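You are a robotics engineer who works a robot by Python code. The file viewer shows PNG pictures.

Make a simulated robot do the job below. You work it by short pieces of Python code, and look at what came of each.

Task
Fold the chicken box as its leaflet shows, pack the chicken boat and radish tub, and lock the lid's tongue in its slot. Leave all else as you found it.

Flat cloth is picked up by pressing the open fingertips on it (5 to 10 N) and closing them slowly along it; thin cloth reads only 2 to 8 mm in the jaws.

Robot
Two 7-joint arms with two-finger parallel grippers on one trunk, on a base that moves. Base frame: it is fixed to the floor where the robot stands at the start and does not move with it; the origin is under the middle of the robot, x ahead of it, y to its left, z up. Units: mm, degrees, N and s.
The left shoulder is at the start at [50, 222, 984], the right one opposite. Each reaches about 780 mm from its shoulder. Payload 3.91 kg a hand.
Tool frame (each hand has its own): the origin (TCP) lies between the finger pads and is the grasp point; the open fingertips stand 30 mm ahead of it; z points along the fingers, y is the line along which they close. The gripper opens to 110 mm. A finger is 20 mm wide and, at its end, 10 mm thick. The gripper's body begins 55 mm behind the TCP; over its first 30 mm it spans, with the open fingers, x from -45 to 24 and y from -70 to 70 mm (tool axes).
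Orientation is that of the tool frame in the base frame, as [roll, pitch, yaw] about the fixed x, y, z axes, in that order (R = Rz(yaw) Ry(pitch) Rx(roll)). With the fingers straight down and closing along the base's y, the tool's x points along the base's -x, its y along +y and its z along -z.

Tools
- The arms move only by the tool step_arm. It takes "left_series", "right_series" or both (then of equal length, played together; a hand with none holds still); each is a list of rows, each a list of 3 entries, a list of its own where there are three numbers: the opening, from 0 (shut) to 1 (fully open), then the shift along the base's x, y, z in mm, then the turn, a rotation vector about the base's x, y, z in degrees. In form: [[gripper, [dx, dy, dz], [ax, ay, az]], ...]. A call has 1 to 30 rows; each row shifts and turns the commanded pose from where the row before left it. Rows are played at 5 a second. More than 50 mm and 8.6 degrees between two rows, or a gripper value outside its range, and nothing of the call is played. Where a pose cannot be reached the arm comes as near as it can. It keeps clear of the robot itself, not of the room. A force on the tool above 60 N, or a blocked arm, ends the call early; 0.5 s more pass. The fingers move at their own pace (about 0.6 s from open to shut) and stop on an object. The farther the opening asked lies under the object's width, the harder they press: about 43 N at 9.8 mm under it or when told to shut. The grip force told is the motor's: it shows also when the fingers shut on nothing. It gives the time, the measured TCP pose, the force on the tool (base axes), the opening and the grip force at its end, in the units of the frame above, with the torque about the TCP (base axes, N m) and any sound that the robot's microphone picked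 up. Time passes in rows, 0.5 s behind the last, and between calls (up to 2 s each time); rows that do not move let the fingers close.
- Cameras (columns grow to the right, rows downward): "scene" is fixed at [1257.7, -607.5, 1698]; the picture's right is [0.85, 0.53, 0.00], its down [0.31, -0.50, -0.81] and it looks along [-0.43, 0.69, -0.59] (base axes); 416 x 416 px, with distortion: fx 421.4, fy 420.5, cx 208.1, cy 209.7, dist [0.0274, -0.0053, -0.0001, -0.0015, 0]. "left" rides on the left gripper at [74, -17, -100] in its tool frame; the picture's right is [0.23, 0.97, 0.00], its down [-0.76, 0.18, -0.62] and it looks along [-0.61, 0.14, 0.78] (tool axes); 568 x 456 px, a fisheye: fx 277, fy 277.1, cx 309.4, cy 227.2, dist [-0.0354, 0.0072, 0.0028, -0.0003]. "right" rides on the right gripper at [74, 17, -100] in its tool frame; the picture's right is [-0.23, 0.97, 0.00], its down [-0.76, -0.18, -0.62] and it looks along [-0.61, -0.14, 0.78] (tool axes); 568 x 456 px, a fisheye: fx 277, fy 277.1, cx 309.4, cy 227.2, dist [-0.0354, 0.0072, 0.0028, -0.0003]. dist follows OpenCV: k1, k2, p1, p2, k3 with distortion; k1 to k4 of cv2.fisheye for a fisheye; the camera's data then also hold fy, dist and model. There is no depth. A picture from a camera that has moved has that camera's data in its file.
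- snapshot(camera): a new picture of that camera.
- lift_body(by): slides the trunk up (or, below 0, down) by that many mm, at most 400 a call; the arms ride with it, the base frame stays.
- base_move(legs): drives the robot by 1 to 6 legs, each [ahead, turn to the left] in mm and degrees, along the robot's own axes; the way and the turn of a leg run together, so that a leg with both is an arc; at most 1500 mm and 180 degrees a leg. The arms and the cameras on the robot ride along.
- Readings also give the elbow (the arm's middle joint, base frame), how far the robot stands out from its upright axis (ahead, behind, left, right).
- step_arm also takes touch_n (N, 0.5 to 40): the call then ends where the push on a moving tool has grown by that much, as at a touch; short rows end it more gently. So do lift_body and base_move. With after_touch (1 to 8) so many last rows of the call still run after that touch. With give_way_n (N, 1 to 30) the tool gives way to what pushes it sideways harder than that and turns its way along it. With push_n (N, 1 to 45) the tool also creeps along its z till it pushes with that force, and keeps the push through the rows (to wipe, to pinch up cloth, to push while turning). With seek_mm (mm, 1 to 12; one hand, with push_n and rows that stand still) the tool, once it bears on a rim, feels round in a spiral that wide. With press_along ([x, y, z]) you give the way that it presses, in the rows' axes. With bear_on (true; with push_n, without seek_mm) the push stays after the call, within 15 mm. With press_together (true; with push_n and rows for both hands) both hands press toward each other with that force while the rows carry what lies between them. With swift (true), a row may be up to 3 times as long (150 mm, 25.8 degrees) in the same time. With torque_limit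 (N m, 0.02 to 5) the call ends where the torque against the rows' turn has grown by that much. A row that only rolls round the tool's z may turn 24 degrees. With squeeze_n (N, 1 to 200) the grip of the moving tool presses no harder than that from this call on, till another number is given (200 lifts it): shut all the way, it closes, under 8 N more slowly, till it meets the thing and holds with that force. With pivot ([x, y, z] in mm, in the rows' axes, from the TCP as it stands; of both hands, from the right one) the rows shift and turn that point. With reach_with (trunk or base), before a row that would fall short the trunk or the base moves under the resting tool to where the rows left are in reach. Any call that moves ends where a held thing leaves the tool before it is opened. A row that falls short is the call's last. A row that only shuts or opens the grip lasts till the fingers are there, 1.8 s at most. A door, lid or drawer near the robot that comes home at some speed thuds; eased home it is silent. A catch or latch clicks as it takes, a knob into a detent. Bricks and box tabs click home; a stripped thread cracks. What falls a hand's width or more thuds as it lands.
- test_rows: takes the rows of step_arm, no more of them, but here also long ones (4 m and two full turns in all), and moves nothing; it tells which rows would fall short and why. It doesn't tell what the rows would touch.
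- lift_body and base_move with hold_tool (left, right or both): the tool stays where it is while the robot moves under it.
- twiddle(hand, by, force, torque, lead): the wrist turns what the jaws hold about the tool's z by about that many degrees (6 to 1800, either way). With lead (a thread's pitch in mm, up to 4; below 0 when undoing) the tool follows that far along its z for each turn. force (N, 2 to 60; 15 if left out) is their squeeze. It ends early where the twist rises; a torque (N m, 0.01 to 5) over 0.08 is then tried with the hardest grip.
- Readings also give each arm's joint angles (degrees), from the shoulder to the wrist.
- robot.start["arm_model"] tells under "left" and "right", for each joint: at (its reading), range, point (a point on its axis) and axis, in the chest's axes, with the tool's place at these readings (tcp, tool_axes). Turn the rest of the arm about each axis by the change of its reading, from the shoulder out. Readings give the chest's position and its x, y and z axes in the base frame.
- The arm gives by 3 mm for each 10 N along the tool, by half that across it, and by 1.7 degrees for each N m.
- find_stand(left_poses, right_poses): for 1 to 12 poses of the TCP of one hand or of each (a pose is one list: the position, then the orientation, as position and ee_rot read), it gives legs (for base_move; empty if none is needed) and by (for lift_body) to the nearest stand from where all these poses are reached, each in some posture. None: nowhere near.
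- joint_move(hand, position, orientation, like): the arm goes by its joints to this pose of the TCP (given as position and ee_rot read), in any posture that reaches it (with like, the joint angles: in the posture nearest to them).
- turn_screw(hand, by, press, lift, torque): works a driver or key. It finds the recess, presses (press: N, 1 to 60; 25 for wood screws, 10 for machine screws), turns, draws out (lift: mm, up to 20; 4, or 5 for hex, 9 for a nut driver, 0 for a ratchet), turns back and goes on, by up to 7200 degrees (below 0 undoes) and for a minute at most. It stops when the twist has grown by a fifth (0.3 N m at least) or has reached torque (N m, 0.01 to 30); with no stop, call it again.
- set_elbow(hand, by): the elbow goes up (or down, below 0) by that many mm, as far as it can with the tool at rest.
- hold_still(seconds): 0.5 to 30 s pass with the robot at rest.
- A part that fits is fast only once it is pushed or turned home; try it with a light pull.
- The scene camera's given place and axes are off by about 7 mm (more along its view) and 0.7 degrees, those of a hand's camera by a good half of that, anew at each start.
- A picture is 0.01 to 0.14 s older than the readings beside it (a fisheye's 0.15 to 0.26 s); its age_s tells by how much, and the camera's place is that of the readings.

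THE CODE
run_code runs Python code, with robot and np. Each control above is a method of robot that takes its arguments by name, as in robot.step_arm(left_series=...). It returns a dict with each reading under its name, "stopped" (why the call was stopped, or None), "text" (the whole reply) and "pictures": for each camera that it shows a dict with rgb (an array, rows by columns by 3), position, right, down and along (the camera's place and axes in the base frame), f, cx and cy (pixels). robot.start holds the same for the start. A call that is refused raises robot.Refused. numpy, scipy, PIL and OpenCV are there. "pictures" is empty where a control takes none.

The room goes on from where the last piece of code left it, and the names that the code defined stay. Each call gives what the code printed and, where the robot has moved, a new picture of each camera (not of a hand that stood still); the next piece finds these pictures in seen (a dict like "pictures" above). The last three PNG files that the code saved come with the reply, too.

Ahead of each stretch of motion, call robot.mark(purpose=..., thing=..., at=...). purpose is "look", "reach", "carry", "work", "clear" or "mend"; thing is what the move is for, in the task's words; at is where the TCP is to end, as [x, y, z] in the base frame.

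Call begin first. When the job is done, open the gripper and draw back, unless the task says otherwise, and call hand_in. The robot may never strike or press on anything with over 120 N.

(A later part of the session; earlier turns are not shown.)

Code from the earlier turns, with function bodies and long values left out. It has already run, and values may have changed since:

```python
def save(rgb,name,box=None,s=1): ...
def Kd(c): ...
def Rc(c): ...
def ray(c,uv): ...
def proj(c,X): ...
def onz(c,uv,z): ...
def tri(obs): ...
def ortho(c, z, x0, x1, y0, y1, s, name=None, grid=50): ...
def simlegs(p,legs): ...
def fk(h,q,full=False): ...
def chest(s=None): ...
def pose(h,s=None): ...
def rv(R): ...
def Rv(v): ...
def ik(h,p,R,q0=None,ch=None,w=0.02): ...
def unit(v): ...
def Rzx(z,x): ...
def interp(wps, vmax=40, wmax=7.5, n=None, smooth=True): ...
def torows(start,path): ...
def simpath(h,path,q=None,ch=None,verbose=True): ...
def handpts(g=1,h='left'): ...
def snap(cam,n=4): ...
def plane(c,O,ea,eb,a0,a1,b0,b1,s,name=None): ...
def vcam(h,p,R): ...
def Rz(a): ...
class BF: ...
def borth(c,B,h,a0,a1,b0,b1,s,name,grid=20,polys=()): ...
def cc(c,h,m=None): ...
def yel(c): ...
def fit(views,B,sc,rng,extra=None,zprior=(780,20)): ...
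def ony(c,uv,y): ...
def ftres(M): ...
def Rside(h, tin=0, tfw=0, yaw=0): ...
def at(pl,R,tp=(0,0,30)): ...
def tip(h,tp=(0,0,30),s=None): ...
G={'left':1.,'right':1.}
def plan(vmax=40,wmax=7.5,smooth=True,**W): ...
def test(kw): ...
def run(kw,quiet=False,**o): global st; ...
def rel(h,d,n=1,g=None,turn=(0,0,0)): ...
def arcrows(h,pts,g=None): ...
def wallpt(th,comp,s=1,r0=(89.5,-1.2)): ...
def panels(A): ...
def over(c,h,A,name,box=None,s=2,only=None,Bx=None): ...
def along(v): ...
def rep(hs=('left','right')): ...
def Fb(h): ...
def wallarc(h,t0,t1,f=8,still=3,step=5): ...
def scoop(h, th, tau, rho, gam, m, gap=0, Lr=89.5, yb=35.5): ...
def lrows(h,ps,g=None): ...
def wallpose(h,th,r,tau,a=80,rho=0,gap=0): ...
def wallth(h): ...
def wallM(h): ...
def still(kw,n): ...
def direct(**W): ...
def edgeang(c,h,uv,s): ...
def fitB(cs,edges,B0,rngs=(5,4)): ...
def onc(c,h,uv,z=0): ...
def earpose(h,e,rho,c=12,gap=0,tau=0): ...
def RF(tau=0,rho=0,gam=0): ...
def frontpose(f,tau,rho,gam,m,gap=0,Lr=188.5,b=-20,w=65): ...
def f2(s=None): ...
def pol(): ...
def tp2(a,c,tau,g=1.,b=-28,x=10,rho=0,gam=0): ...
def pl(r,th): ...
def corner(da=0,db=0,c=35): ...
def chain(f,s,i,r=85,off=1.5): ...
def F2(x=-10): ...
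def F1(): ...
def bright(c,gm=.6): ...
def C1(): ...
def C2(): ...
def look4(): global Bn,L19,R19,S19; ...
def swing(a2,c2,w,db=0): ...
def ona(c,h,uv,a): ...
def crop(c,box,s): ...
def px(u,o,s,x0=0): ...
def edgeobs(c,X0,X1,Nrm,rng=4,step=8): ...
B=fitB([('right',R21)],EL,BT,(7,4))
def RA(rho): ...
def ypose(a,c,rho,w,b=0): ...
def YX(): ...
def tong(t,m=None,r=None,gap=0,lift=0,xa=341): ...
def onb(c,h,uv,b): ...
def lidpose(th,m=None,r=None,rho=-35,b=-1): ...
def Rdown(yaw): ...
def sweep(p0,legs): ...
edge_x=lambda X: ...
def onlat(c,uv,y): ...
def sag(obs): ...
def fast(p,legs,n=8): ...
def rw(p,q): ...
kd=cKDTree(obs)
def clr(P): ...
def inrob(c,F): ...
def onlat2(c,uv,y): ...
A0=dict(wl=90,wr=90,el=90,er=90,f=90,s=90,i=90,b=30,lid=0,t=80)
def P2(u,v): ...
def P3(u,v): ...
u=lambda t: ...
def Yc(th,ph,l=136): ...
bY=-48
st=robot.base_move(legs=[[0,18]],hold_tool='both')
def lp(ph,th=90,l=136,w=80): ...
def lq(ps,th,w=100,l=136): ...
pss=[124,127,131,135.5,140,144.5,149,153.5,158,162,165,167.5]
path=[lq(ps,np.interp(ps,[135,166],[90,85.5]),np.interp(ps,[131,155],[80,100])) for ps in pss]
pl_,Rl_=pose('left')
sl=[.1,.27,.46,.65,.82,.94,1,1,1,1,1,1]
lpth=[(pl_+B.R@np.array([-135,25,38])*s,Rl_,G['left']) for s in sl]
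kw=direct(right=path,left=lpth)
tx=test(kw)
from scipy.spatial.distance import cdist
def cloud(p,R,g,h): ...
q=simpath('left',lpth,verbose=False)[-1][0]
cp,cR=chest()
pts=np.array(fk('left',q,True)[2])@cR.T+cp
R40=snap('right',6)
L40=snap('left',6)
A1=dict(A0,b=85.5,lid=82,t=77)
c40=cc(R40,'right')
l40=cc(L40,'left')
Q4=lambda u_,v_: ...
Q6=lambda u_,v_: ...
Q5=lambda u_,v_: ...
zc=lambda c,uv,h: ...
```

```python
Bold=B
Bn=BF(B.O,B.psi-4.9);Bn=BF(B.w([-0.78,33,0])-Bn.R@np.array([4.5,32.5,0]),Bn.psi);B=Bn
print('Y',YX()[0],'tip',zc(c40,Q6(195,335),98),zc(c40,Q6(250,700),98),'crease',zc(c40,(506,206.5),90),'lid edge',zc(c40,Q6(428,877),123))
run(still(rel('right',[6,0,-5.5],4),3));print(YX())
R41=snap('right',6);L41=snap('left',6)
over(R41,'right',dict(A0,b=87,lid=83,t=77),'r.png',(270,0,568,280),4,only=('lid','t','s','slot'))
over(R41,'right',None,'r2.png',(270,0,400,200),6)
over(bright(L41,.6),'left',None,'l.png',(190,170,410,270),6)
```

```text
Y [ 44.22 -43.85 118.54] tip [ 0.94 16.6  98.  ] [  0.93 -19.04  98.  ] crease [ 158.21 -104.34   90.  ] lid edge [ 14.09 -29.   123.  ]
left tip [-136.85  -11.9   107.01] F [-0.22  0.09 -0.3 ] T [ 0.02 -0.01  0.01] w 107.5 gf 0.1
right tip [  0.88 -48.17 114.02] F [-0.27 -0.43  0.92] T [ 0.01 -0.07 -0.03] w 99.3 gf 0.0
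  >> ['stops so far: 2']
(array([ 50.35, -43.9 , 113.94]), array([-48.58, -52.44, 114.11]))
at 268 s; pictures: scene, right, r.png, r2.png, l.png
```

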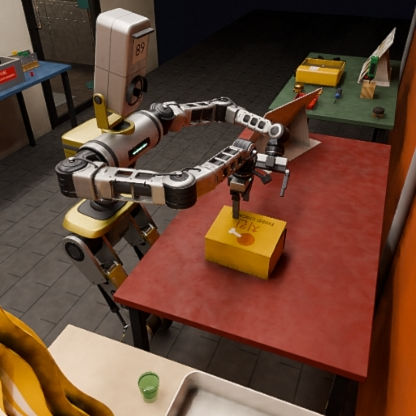

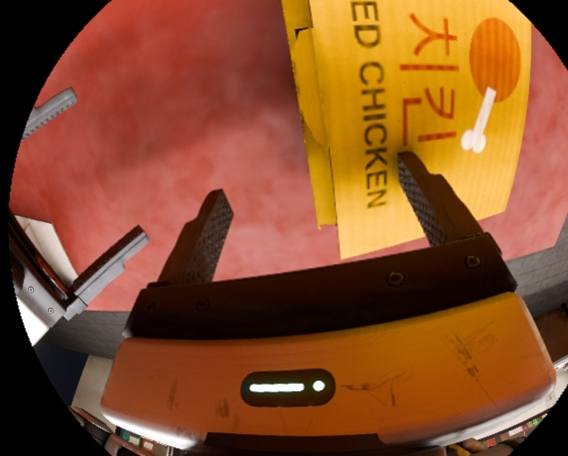

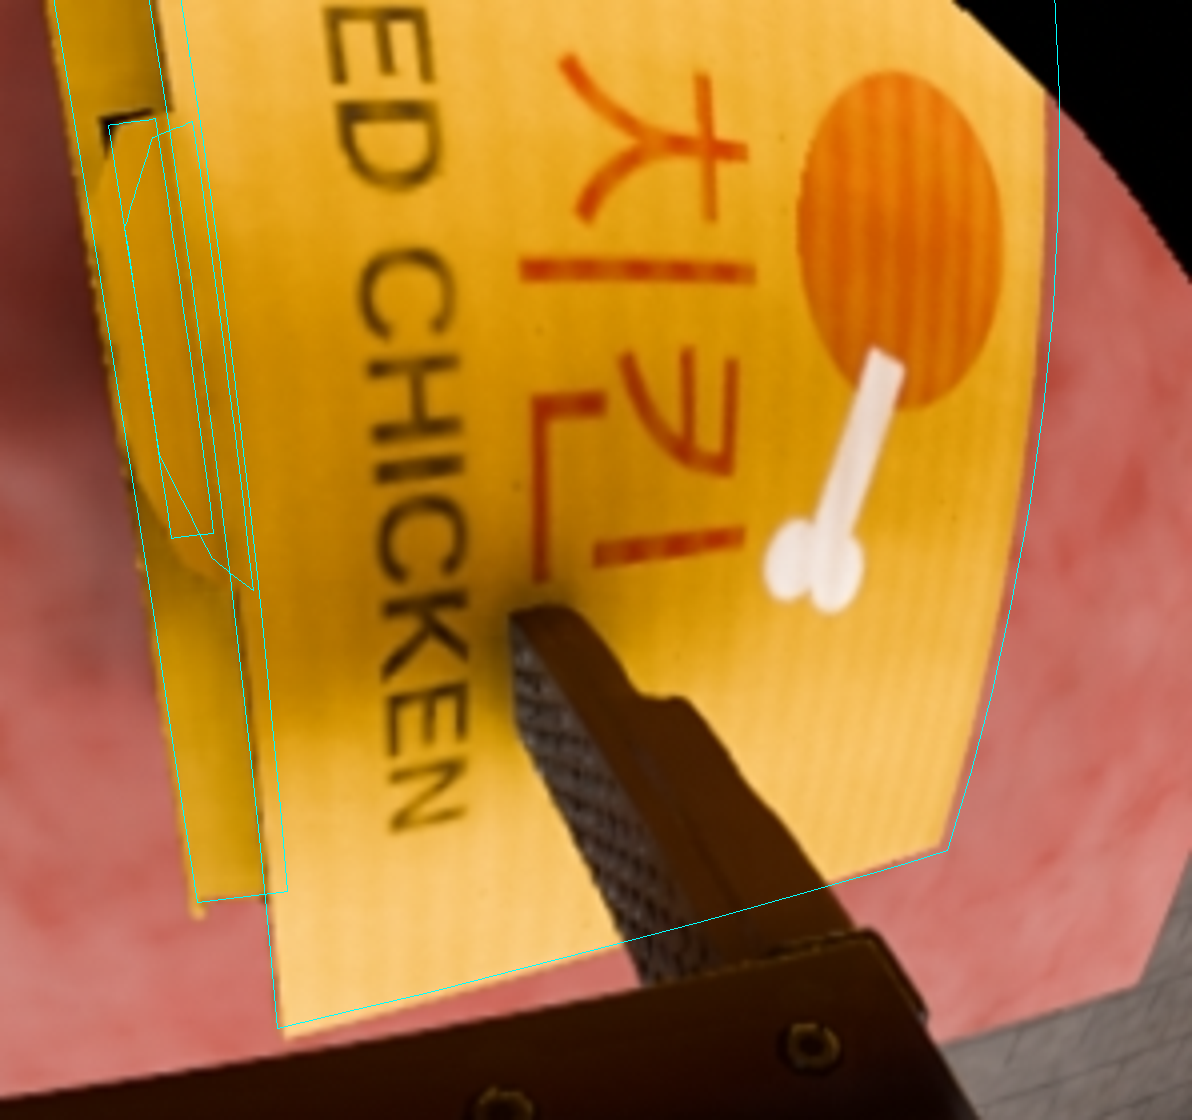

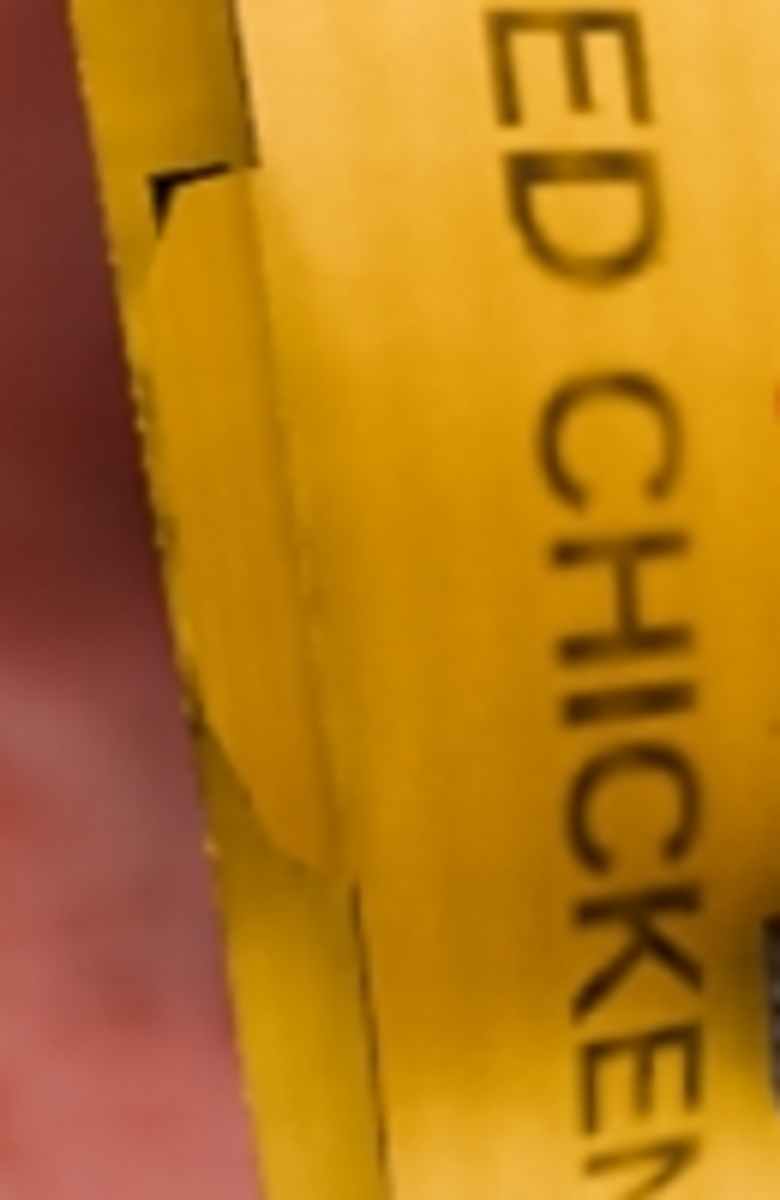

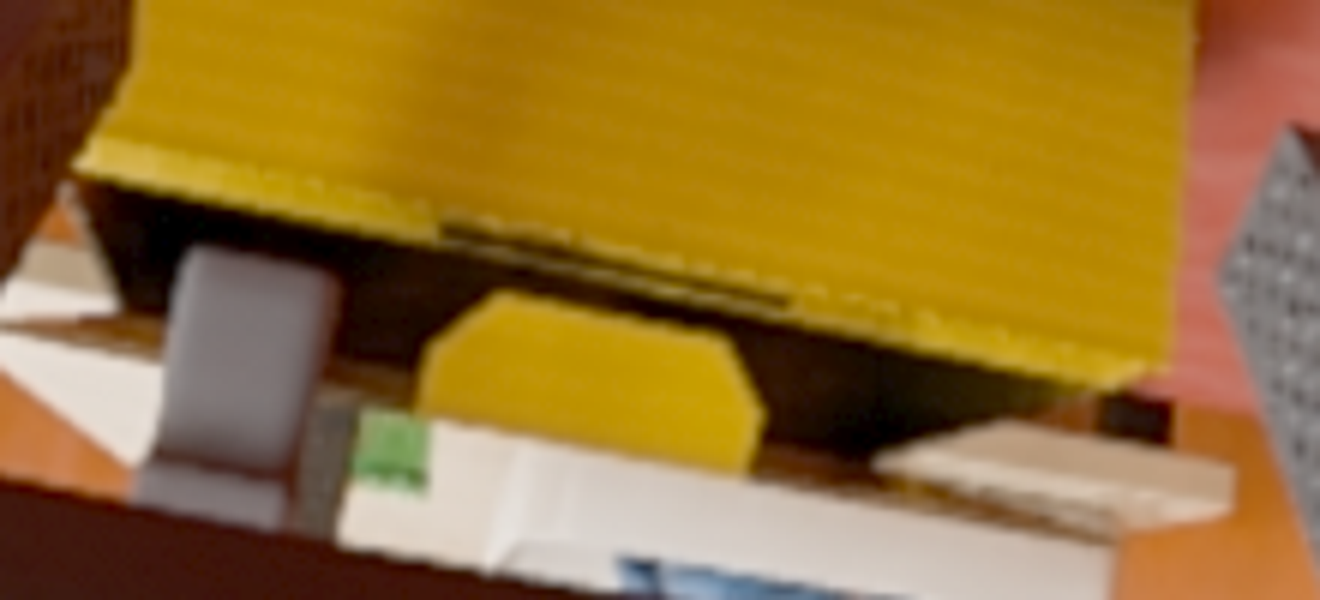

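```python
c41=cc(R41,'right');print('edge',zc(c41,Q6(358,885),121.6),zc(c41,Q6(387,1195),121.6),'tip',zc(c41,Q6(135,375),95),zc(c41,Q6(190,720),95),'slot',zc(c41,Q6(149,178),86.5))
Y0=YX()[0]
seq=[(88,1.5,0),(76,3,0),(64,4.5,0),(53,6,0),(45,7.3,0),(40,8,0),(36,8,-.7),(32.5,8,-1.4)]
path=[]
for i,(w,rho,dc) in enumerate(seq):
    R=Rz(4.9*max(0,1-(i+1)/5))@RA(rho);path.append((at([Y0[0],Y0[1],Y0[2]+dc],R,(0,w/2,30)),R,w/110))
kw=direct(right=path);tx=test(kw);print(tx)
if tx.startswith('every'):
    run(still(kw,2));print(YX())
R42=snap('right',6);L42=snap('left',6)
over(R42,'right',None,'r2.png',(200,0,360,220),5)
over(bright(L42,.6),'left',None,'l.png',(190,170,410,270),6)
```

```text
edge [ 13.   -26.95 121.6 ] [ 12.6  -56.85 121.6 ] tip [ 0.   14.76 95.  ] [ -0.08 -18.89  95.  ] slot [ 3.56 33.52 86.5 ]
every row is in reach
left tip [-136.86  -12.    107.01] F [-0.32  0.27 -0.11] T [ 0.    0.02 -0.03] w 107.5 gf 0.1
right tip [ 35.3  -44.74 111.99] F [-0.23 -0.04  4.05] T [-0.06 -0.58 -0.06] w 37.0 gf 17.6
  >> ['stops so far: 2']
(array([ 53.57, -44.77, 114.89]), array([ 17.02, -44.72, 109.1 ]))
at 270 s; pictures: scene, right, r2.png, l.png
```

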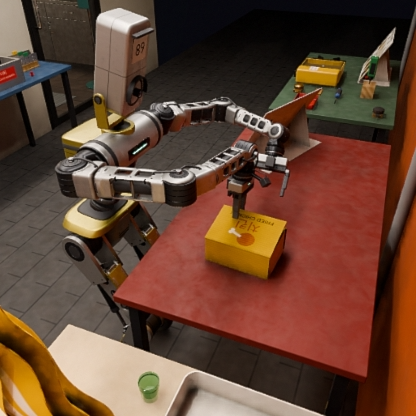

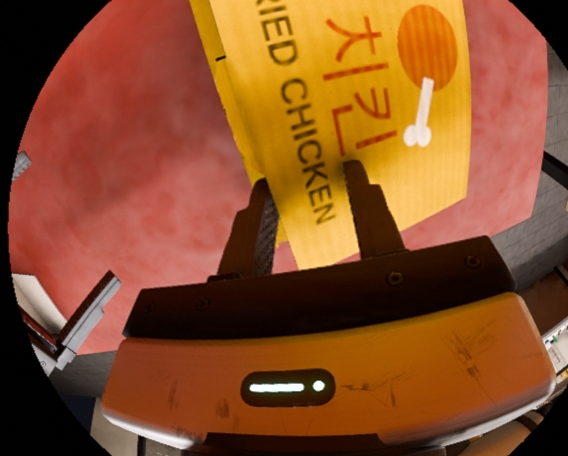

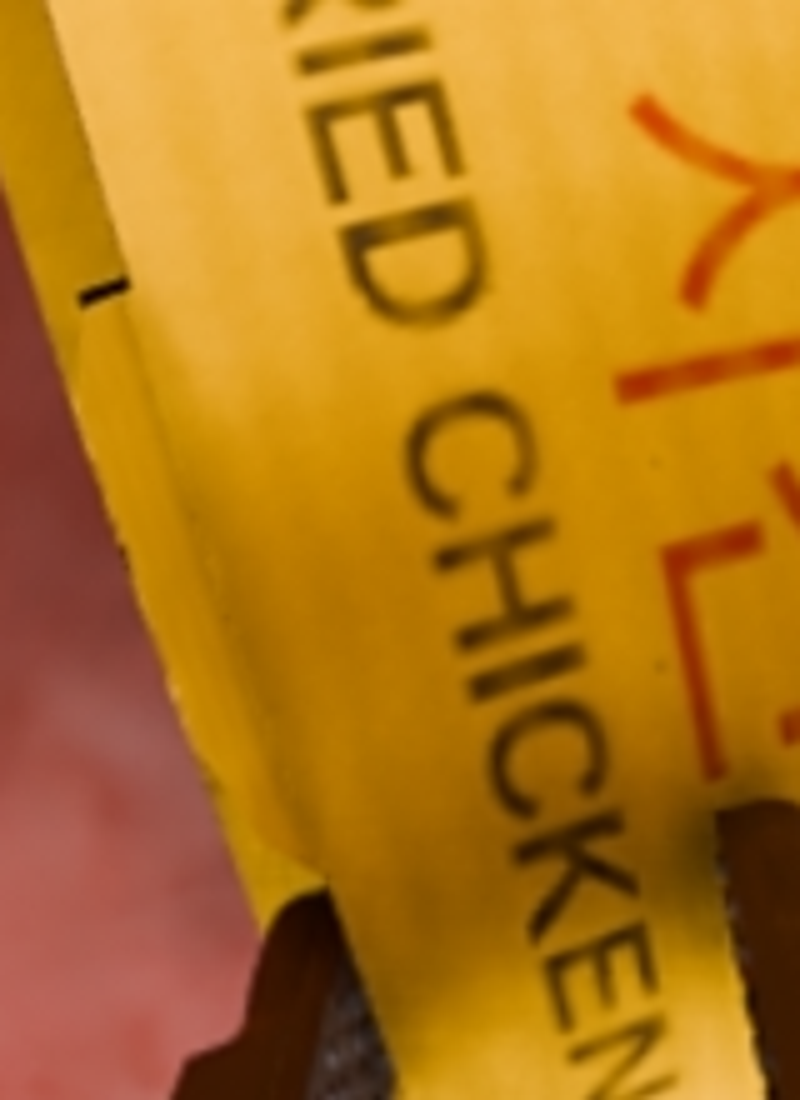

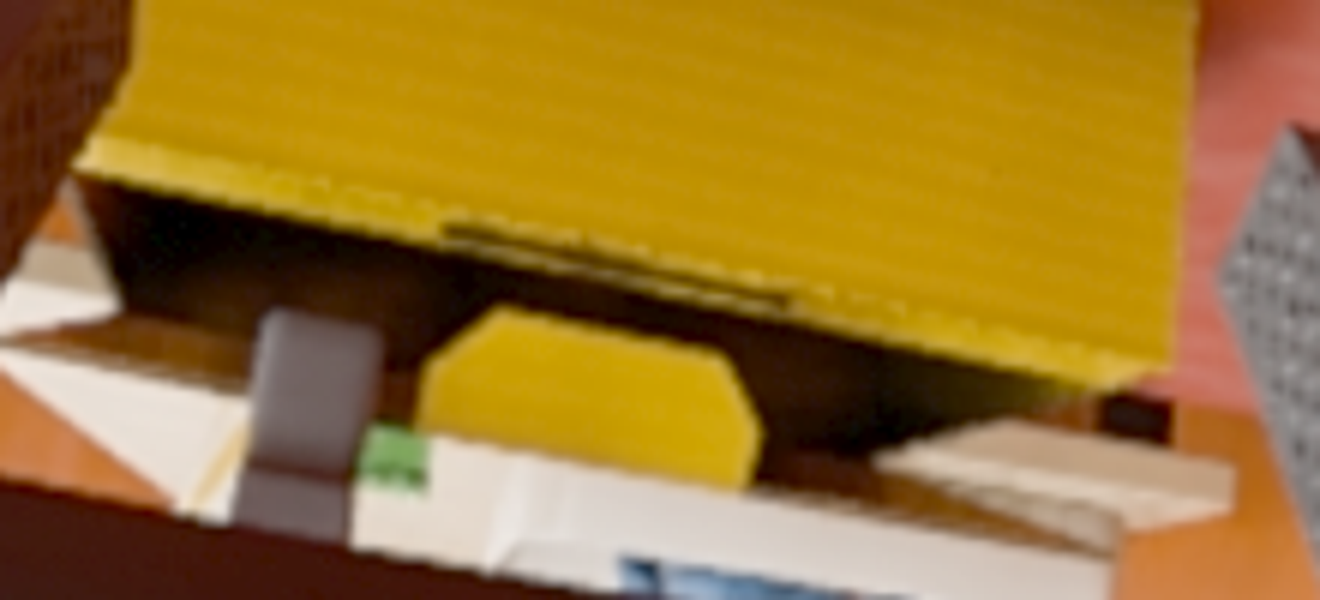

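```python
c42=cc(R42,'right');Q=lambda u_,v_:(u_/5+200-.5,v_/5-.5)
print('cam',B.l(c42['position']))
for nm,uv,h in(('front edge',Q(0,185),85),('front edge',Q(60,360),85),('front edge',Q(255,915),85),('slot FL',Q(78,296),86.5),('tip',Q(85,440),97),('tip',Q(178,705),97),('lid edge',Q(128,272),123),('lid edge',Q(45,0),123),('lid edge',Q(395,1085),123),('crease',(467,197),90)):
    print(nm,zc(c42,uv,h))
print(st['text'][-700:]);print(rv(pose('right')[1]@RA(8).T)@B.R)
over(R42,'right',None,'r.png',(230,130,430,290),6)
crop(snap('scene',6),(185,170,305,290),8).save('s.png')
```

```text
cam [ 31.06  27.6  246.2 ]
front edge [ 0.04 50.69 85.  ]
front edge [ 0.44 27.71 85.  ]
front edge [  0.04 -47.94  85.  ]
slot FL [ 4.85 34.22 86.5 ]
tip [ 2.54 18.21 97.  ]
tip [  2.52 -14.22  97.  ]
lid edge [ 15.52  33.23 123.  ]
lid edge [ 15.49  60.72 123.  ]
lid edge [ 14.81 -54.22 123.  ]
crease [ 163.32 -106.55   90.  ]
, -67.5]
left_elbow: [445.9, 753.4, 1064.4]
right_position: [742.1, 380.4, 925.0]
right_ee_rot: [171.0, -0.1, 6.2]
right_force: [2.9, 1.0, 5.3]
right_mean force: [-0.06, 0.22, 4.05]
right_torque: [-0.58, 0.0, -0.06]
right_grip_width: 37.0
right_gripper_force: 17.6
right_joint angles: [92.1, -8.0, -92.1, 71.7, 91.0, -97.3, -99.7]
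right_elbow: [702.3, 123.7, 1119.4]
right joints allow a turn about the tool's z of: [270.0, -70.0]
trunk travel left (down, up): [-352.0, 130.0]
robot x, y, heading: [342.7, 245.2, 6.9]
stands out: [513.0, 293.0, 558.0, 293.0]
chest position: [343.4, 241.1, 1110.3]
chest axes: [[0.9928, 0.12, 0.0002], [-0.12, 0.9928, -0.0001], [-0.0002, 0.0001, 1.0]]
stops so far: 2
[ 0.1  -1.   -0.07]
at 270 s; pictures: r.png, s.png
```

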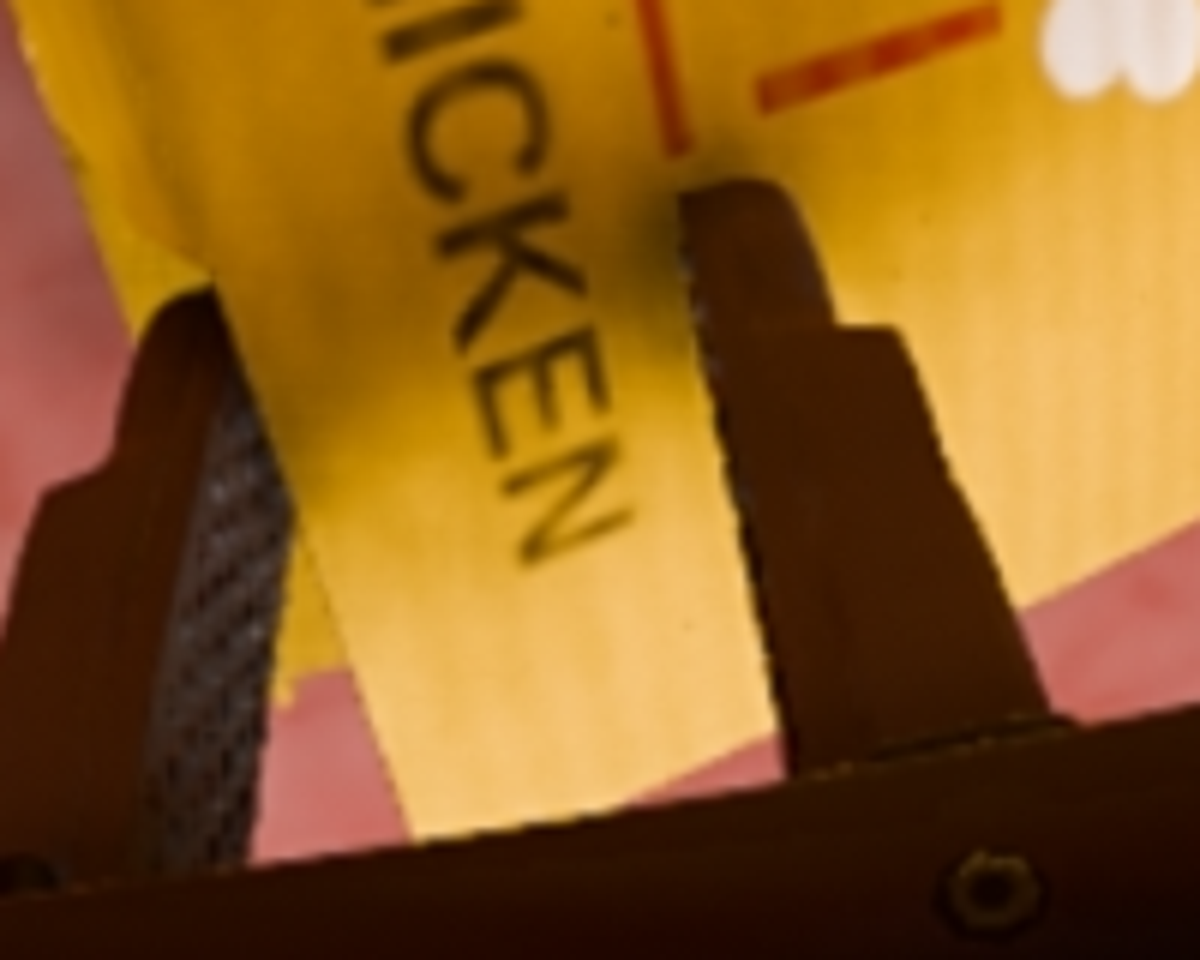

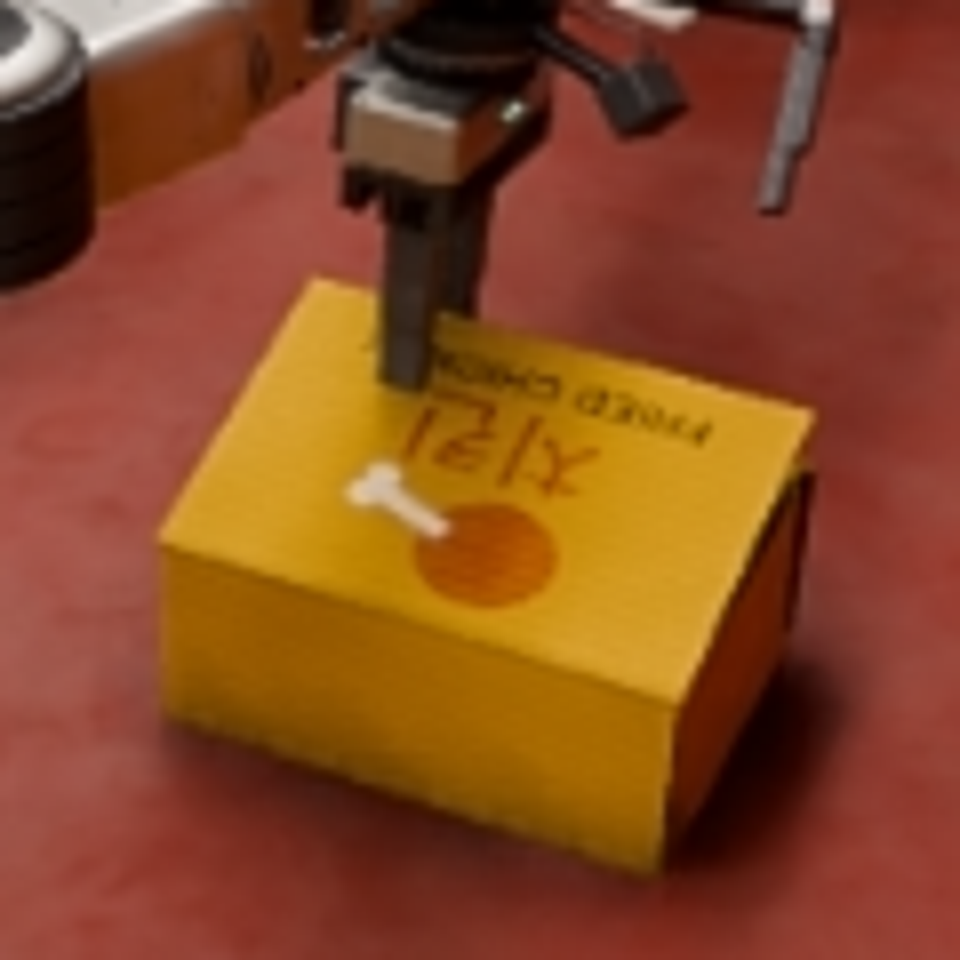

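```python
run(still(rel('right',[3,0,-3],3,g=40.5/110,turn=(0,1,0)),3));print(YX())
R43=snap('right',6);L43=snap('left',6)
over(R43,'right',None,'r2.png',(200,10,320,190),6)
over(bright(L43,.6),'left',None,'l.png',(190,170,410,270),6)
borth(cc(R43,'right'),B,86.5,-10,30,-50,60,10,'o.png',10)
```

```text
left tip [-136.85  -11.9   107.11] F [-0.15  0.04 -0.37] T [ 0.01 -0.02 -0.03] w 107.5 gf 0.0
right tip [ 36.22 -43.58 107.27] F [-0.22  0.08  2.35] T [ 0.04 -0.17 -0.02] w 41.4 gf 4.5
  >> ['stops so far: 2']
(array([ 56.75, -43.6 , 109.94]), array([ 15.69, -43.57, 104.61]))
at 271 s; pictures: scene, right, r2.png, l.png, o.png
```

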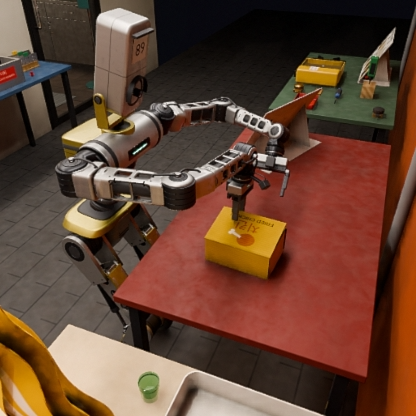

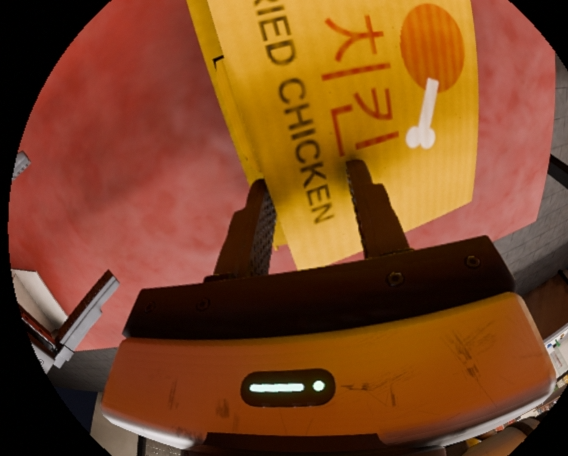

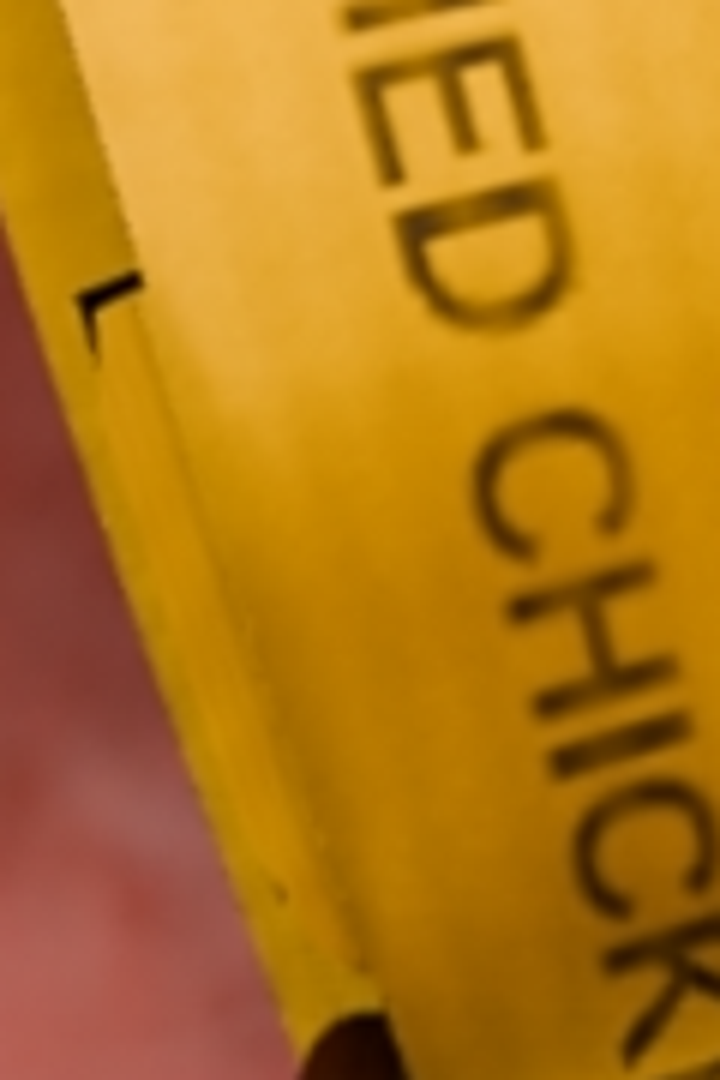

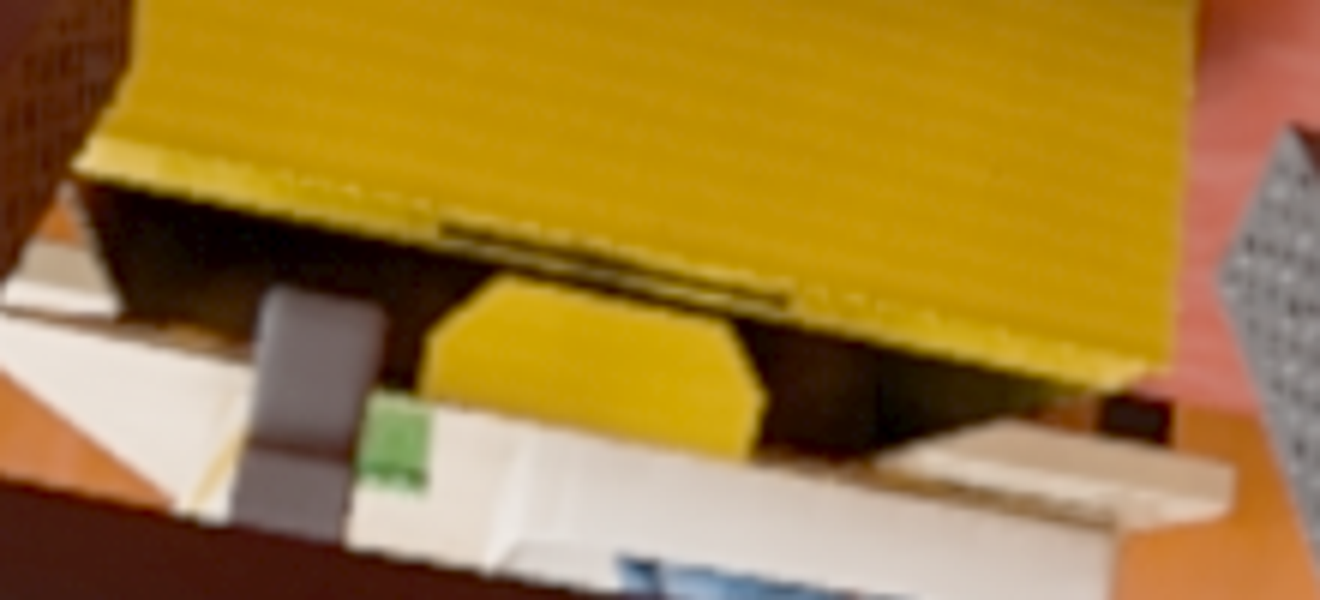

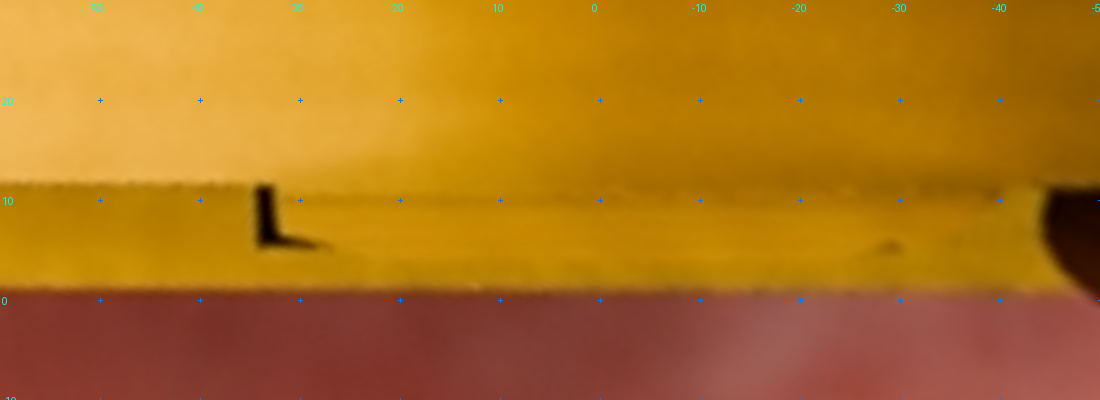

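```python
kw=rel('right',[1.5,0,-2],1);kw['right_series']+=rel('right',[0,0,-7.5],4)['right_series']
run(still(kw,3),touch_n=4);print(YX())
R44=snap('right',6);L44=snap('left',6)
over(R44,'right',None,'r2.png',(200,10,320,190),6)
over(bright(L44,.6),'left',None,'l.png',(190,170,410,270),6)
borth(cc(R44,'right'),B,86.5,-10,30,-50,60,10,'o.png',10)
```

```text
left tip [-136.86  -12.    107.11] F [-0.15 -0.05  0.06] T [-0.   -0.02  0.02] w 107.5 gf 0.0
right tip [ 38.22 -44.54  97.99] F [-0.4   0.07  3.94] T [ 0.01 -0.36 -0.02] w 41.8 gf 6.8
  >> ['stops so far: 2']
(array([ 58.94, -44.52, 100.75]), array([ 17.51, -44.55,  95.22]))
at 273 s; pictures: scene, right, r2.png, l.png, o.png
```

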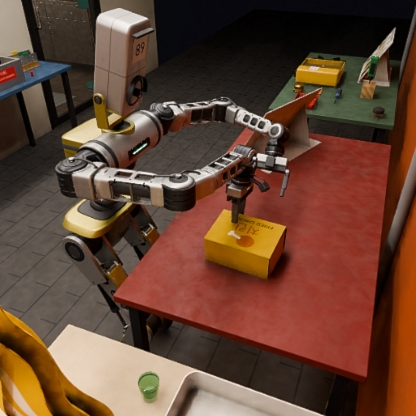

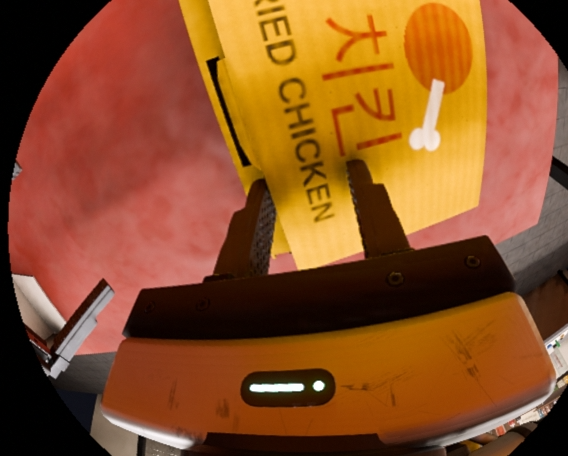

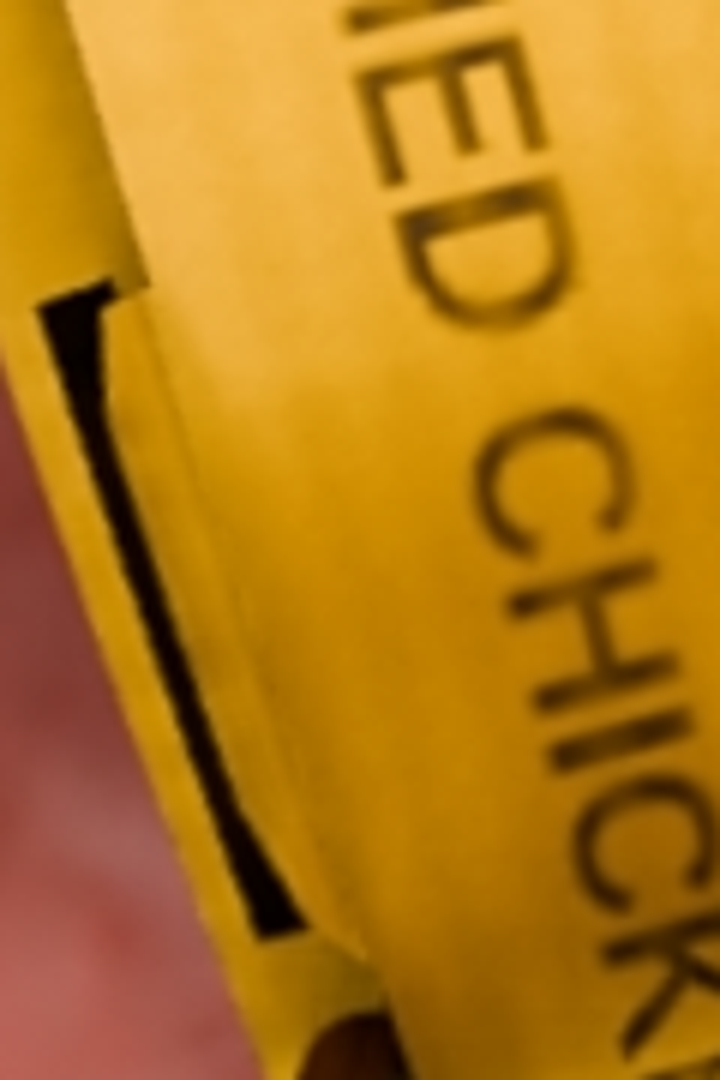

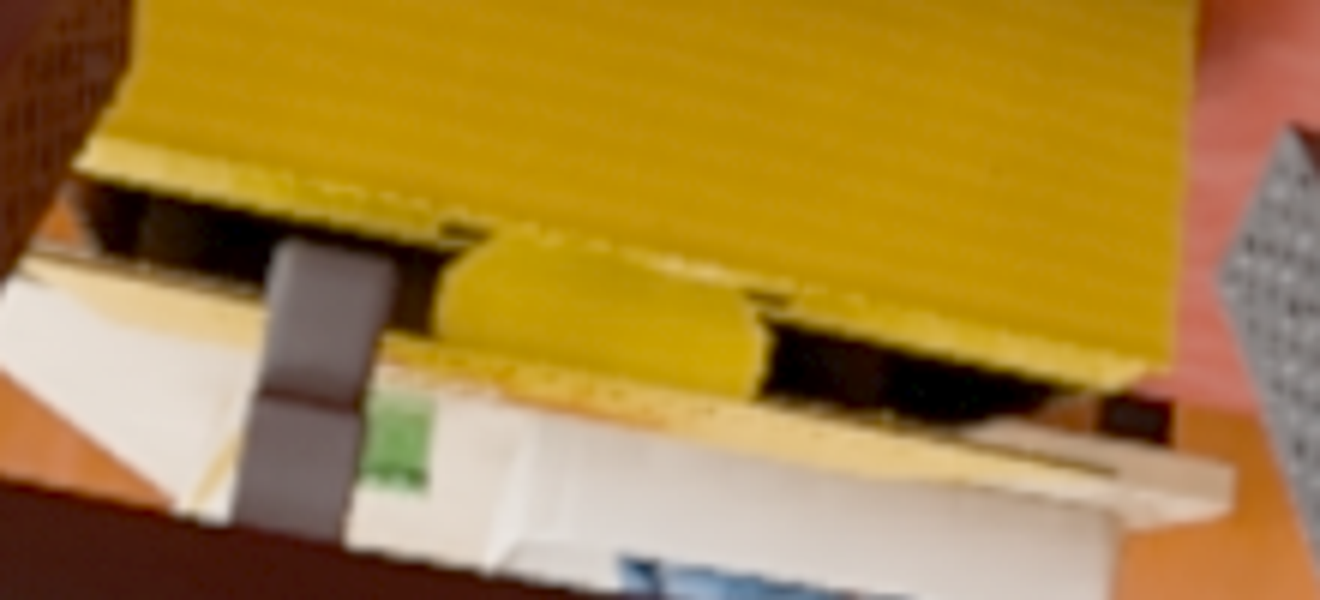

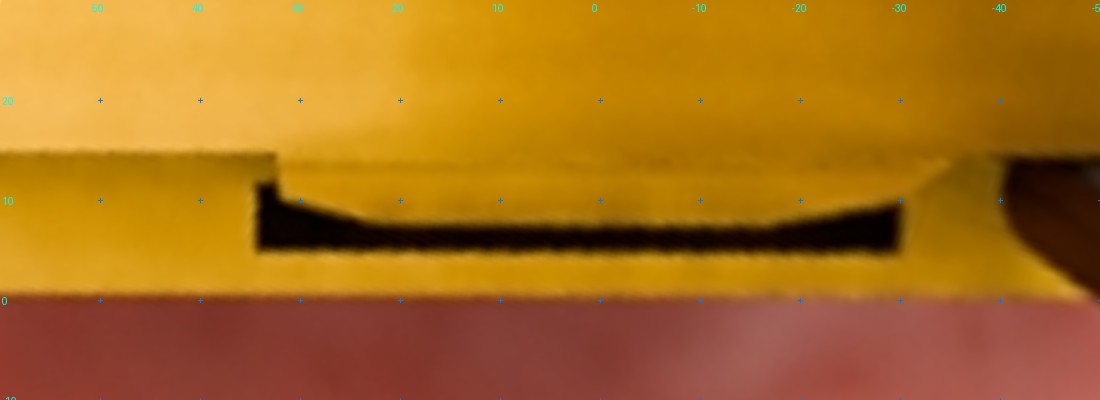

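```python
robot.mark(purpose='work',thing="lid's tongue",at=ypose(33,90,0,72,-44)[0].round(1).tolist())
path=[ypose(a,c,rho,w,b) for a,c,rho,w,b in((57.5,100,6.5,48,-44.5),(53,99.3,5,55,-43),(46,98.8,3,62,-40),(39,98.3,1.5,68,-37),(34,97.5,0.5,72,-35))]
run(direct(right=path),touch_n=8,quiet=True);print(YX(),Fb('right'),st['stopped'],st.get('heard'))
if st['stopped'] is None:
    run(still(rel('right',[-1,0,-11],6),2),touch_n=7);print(YX(),st.get('heard'))
R45=snap('right',6);L45=snap('left',6)
over(R45,'right',None,'r2.png',(240,0,440,280),4)
over(bright(L45,.6),'left',None,'l.png',(190,170,410,270),6)
```

```text
(array([ 33.9 , -33.11,  95.76]), array([-38.4 , -32.77,  95.89])) [-0.07  0.31  0.7 ] None None
left tip [-136.74  -11.96  107.01] F [-0.08  0.21  0.  ] T [-0.01  0.02  0.01] w 107.5 gf 0.1
right tip [ -2.24 -34.16  92.32] F [0.01 0.1  0.8 ] T [ 0.03 -0.03  0.01] w 72.6 gf 0.1
  >> ['heard: click', 'stops so far: 2', "stopped in row 6 (right hand): the force on the tool changed by as much as was asked; the commanded pose now lies on the row's line, as far along as t"]
(array([ 34.06, -34.27,  92.58]), array([-38.54, -34.05,  92.07])) click
at 277 s; pictures: scene, right, r2.png, l.png
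```

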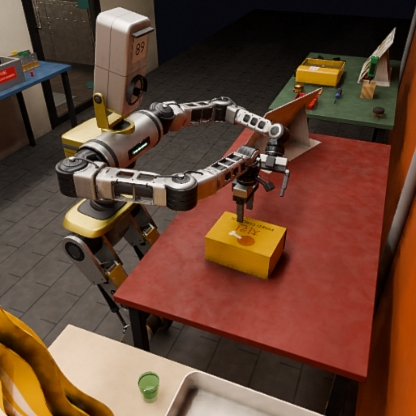

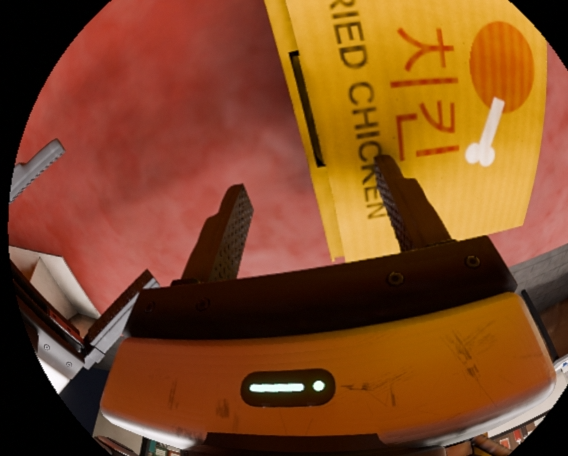

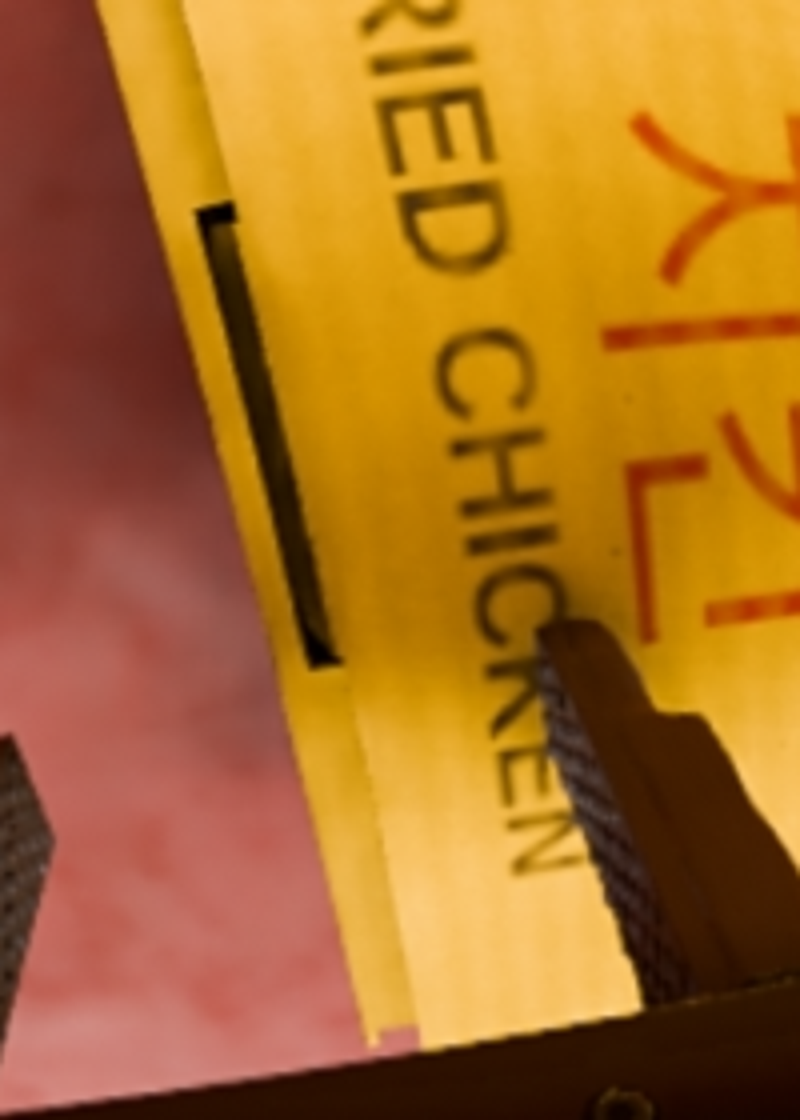

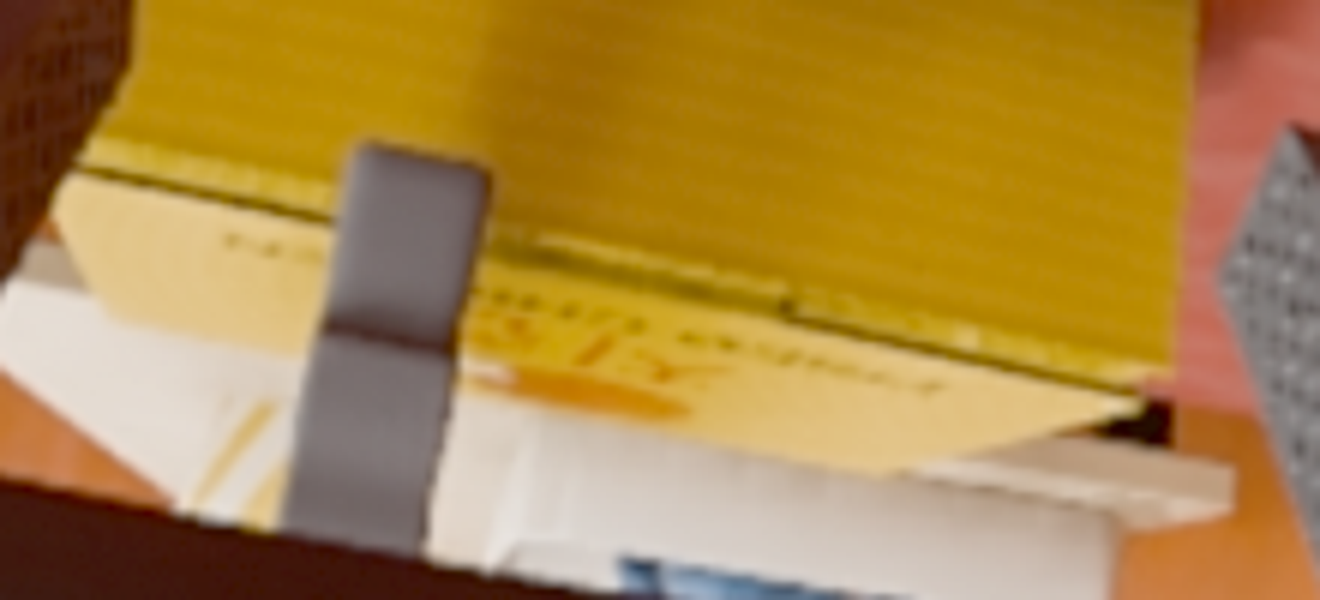

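```python
pend=at([150,-170,230],RA(0))
robot.mark(purpose='clear',thing='chicken box',at=pend.round(1).tolist())
run(rel('right',[0,0,12],2));print(YX(),st.get('heard'))
L46=snap('left',6);R46=snap('right',4)
over(bright(L46,.6),'left',None,'l.png',(190,170,410,270),6)
over(R46,'right',None,'r2.png',(240,0,440,280),4)
```

```text
left tip [-136.85  -11.9   107.11] F [-0.72 -0.12  0.2 ] T [-0.02  0.   -0.02] w 107.5 gf 0.1
right tip [ -1.87 -34.44 103.52] F [-0.52 -0.14  0.2 ] T [ 0.02 -0.01  0.03] w 72.5 gf 0.0
  >> ['stops so far: 2']
(array([ 34.38, -34.55, 103.4 ]), array([-38.12, -34.33, 103.65])) None
at 278 s; pictures: scene, right, l.png, r2.png
```

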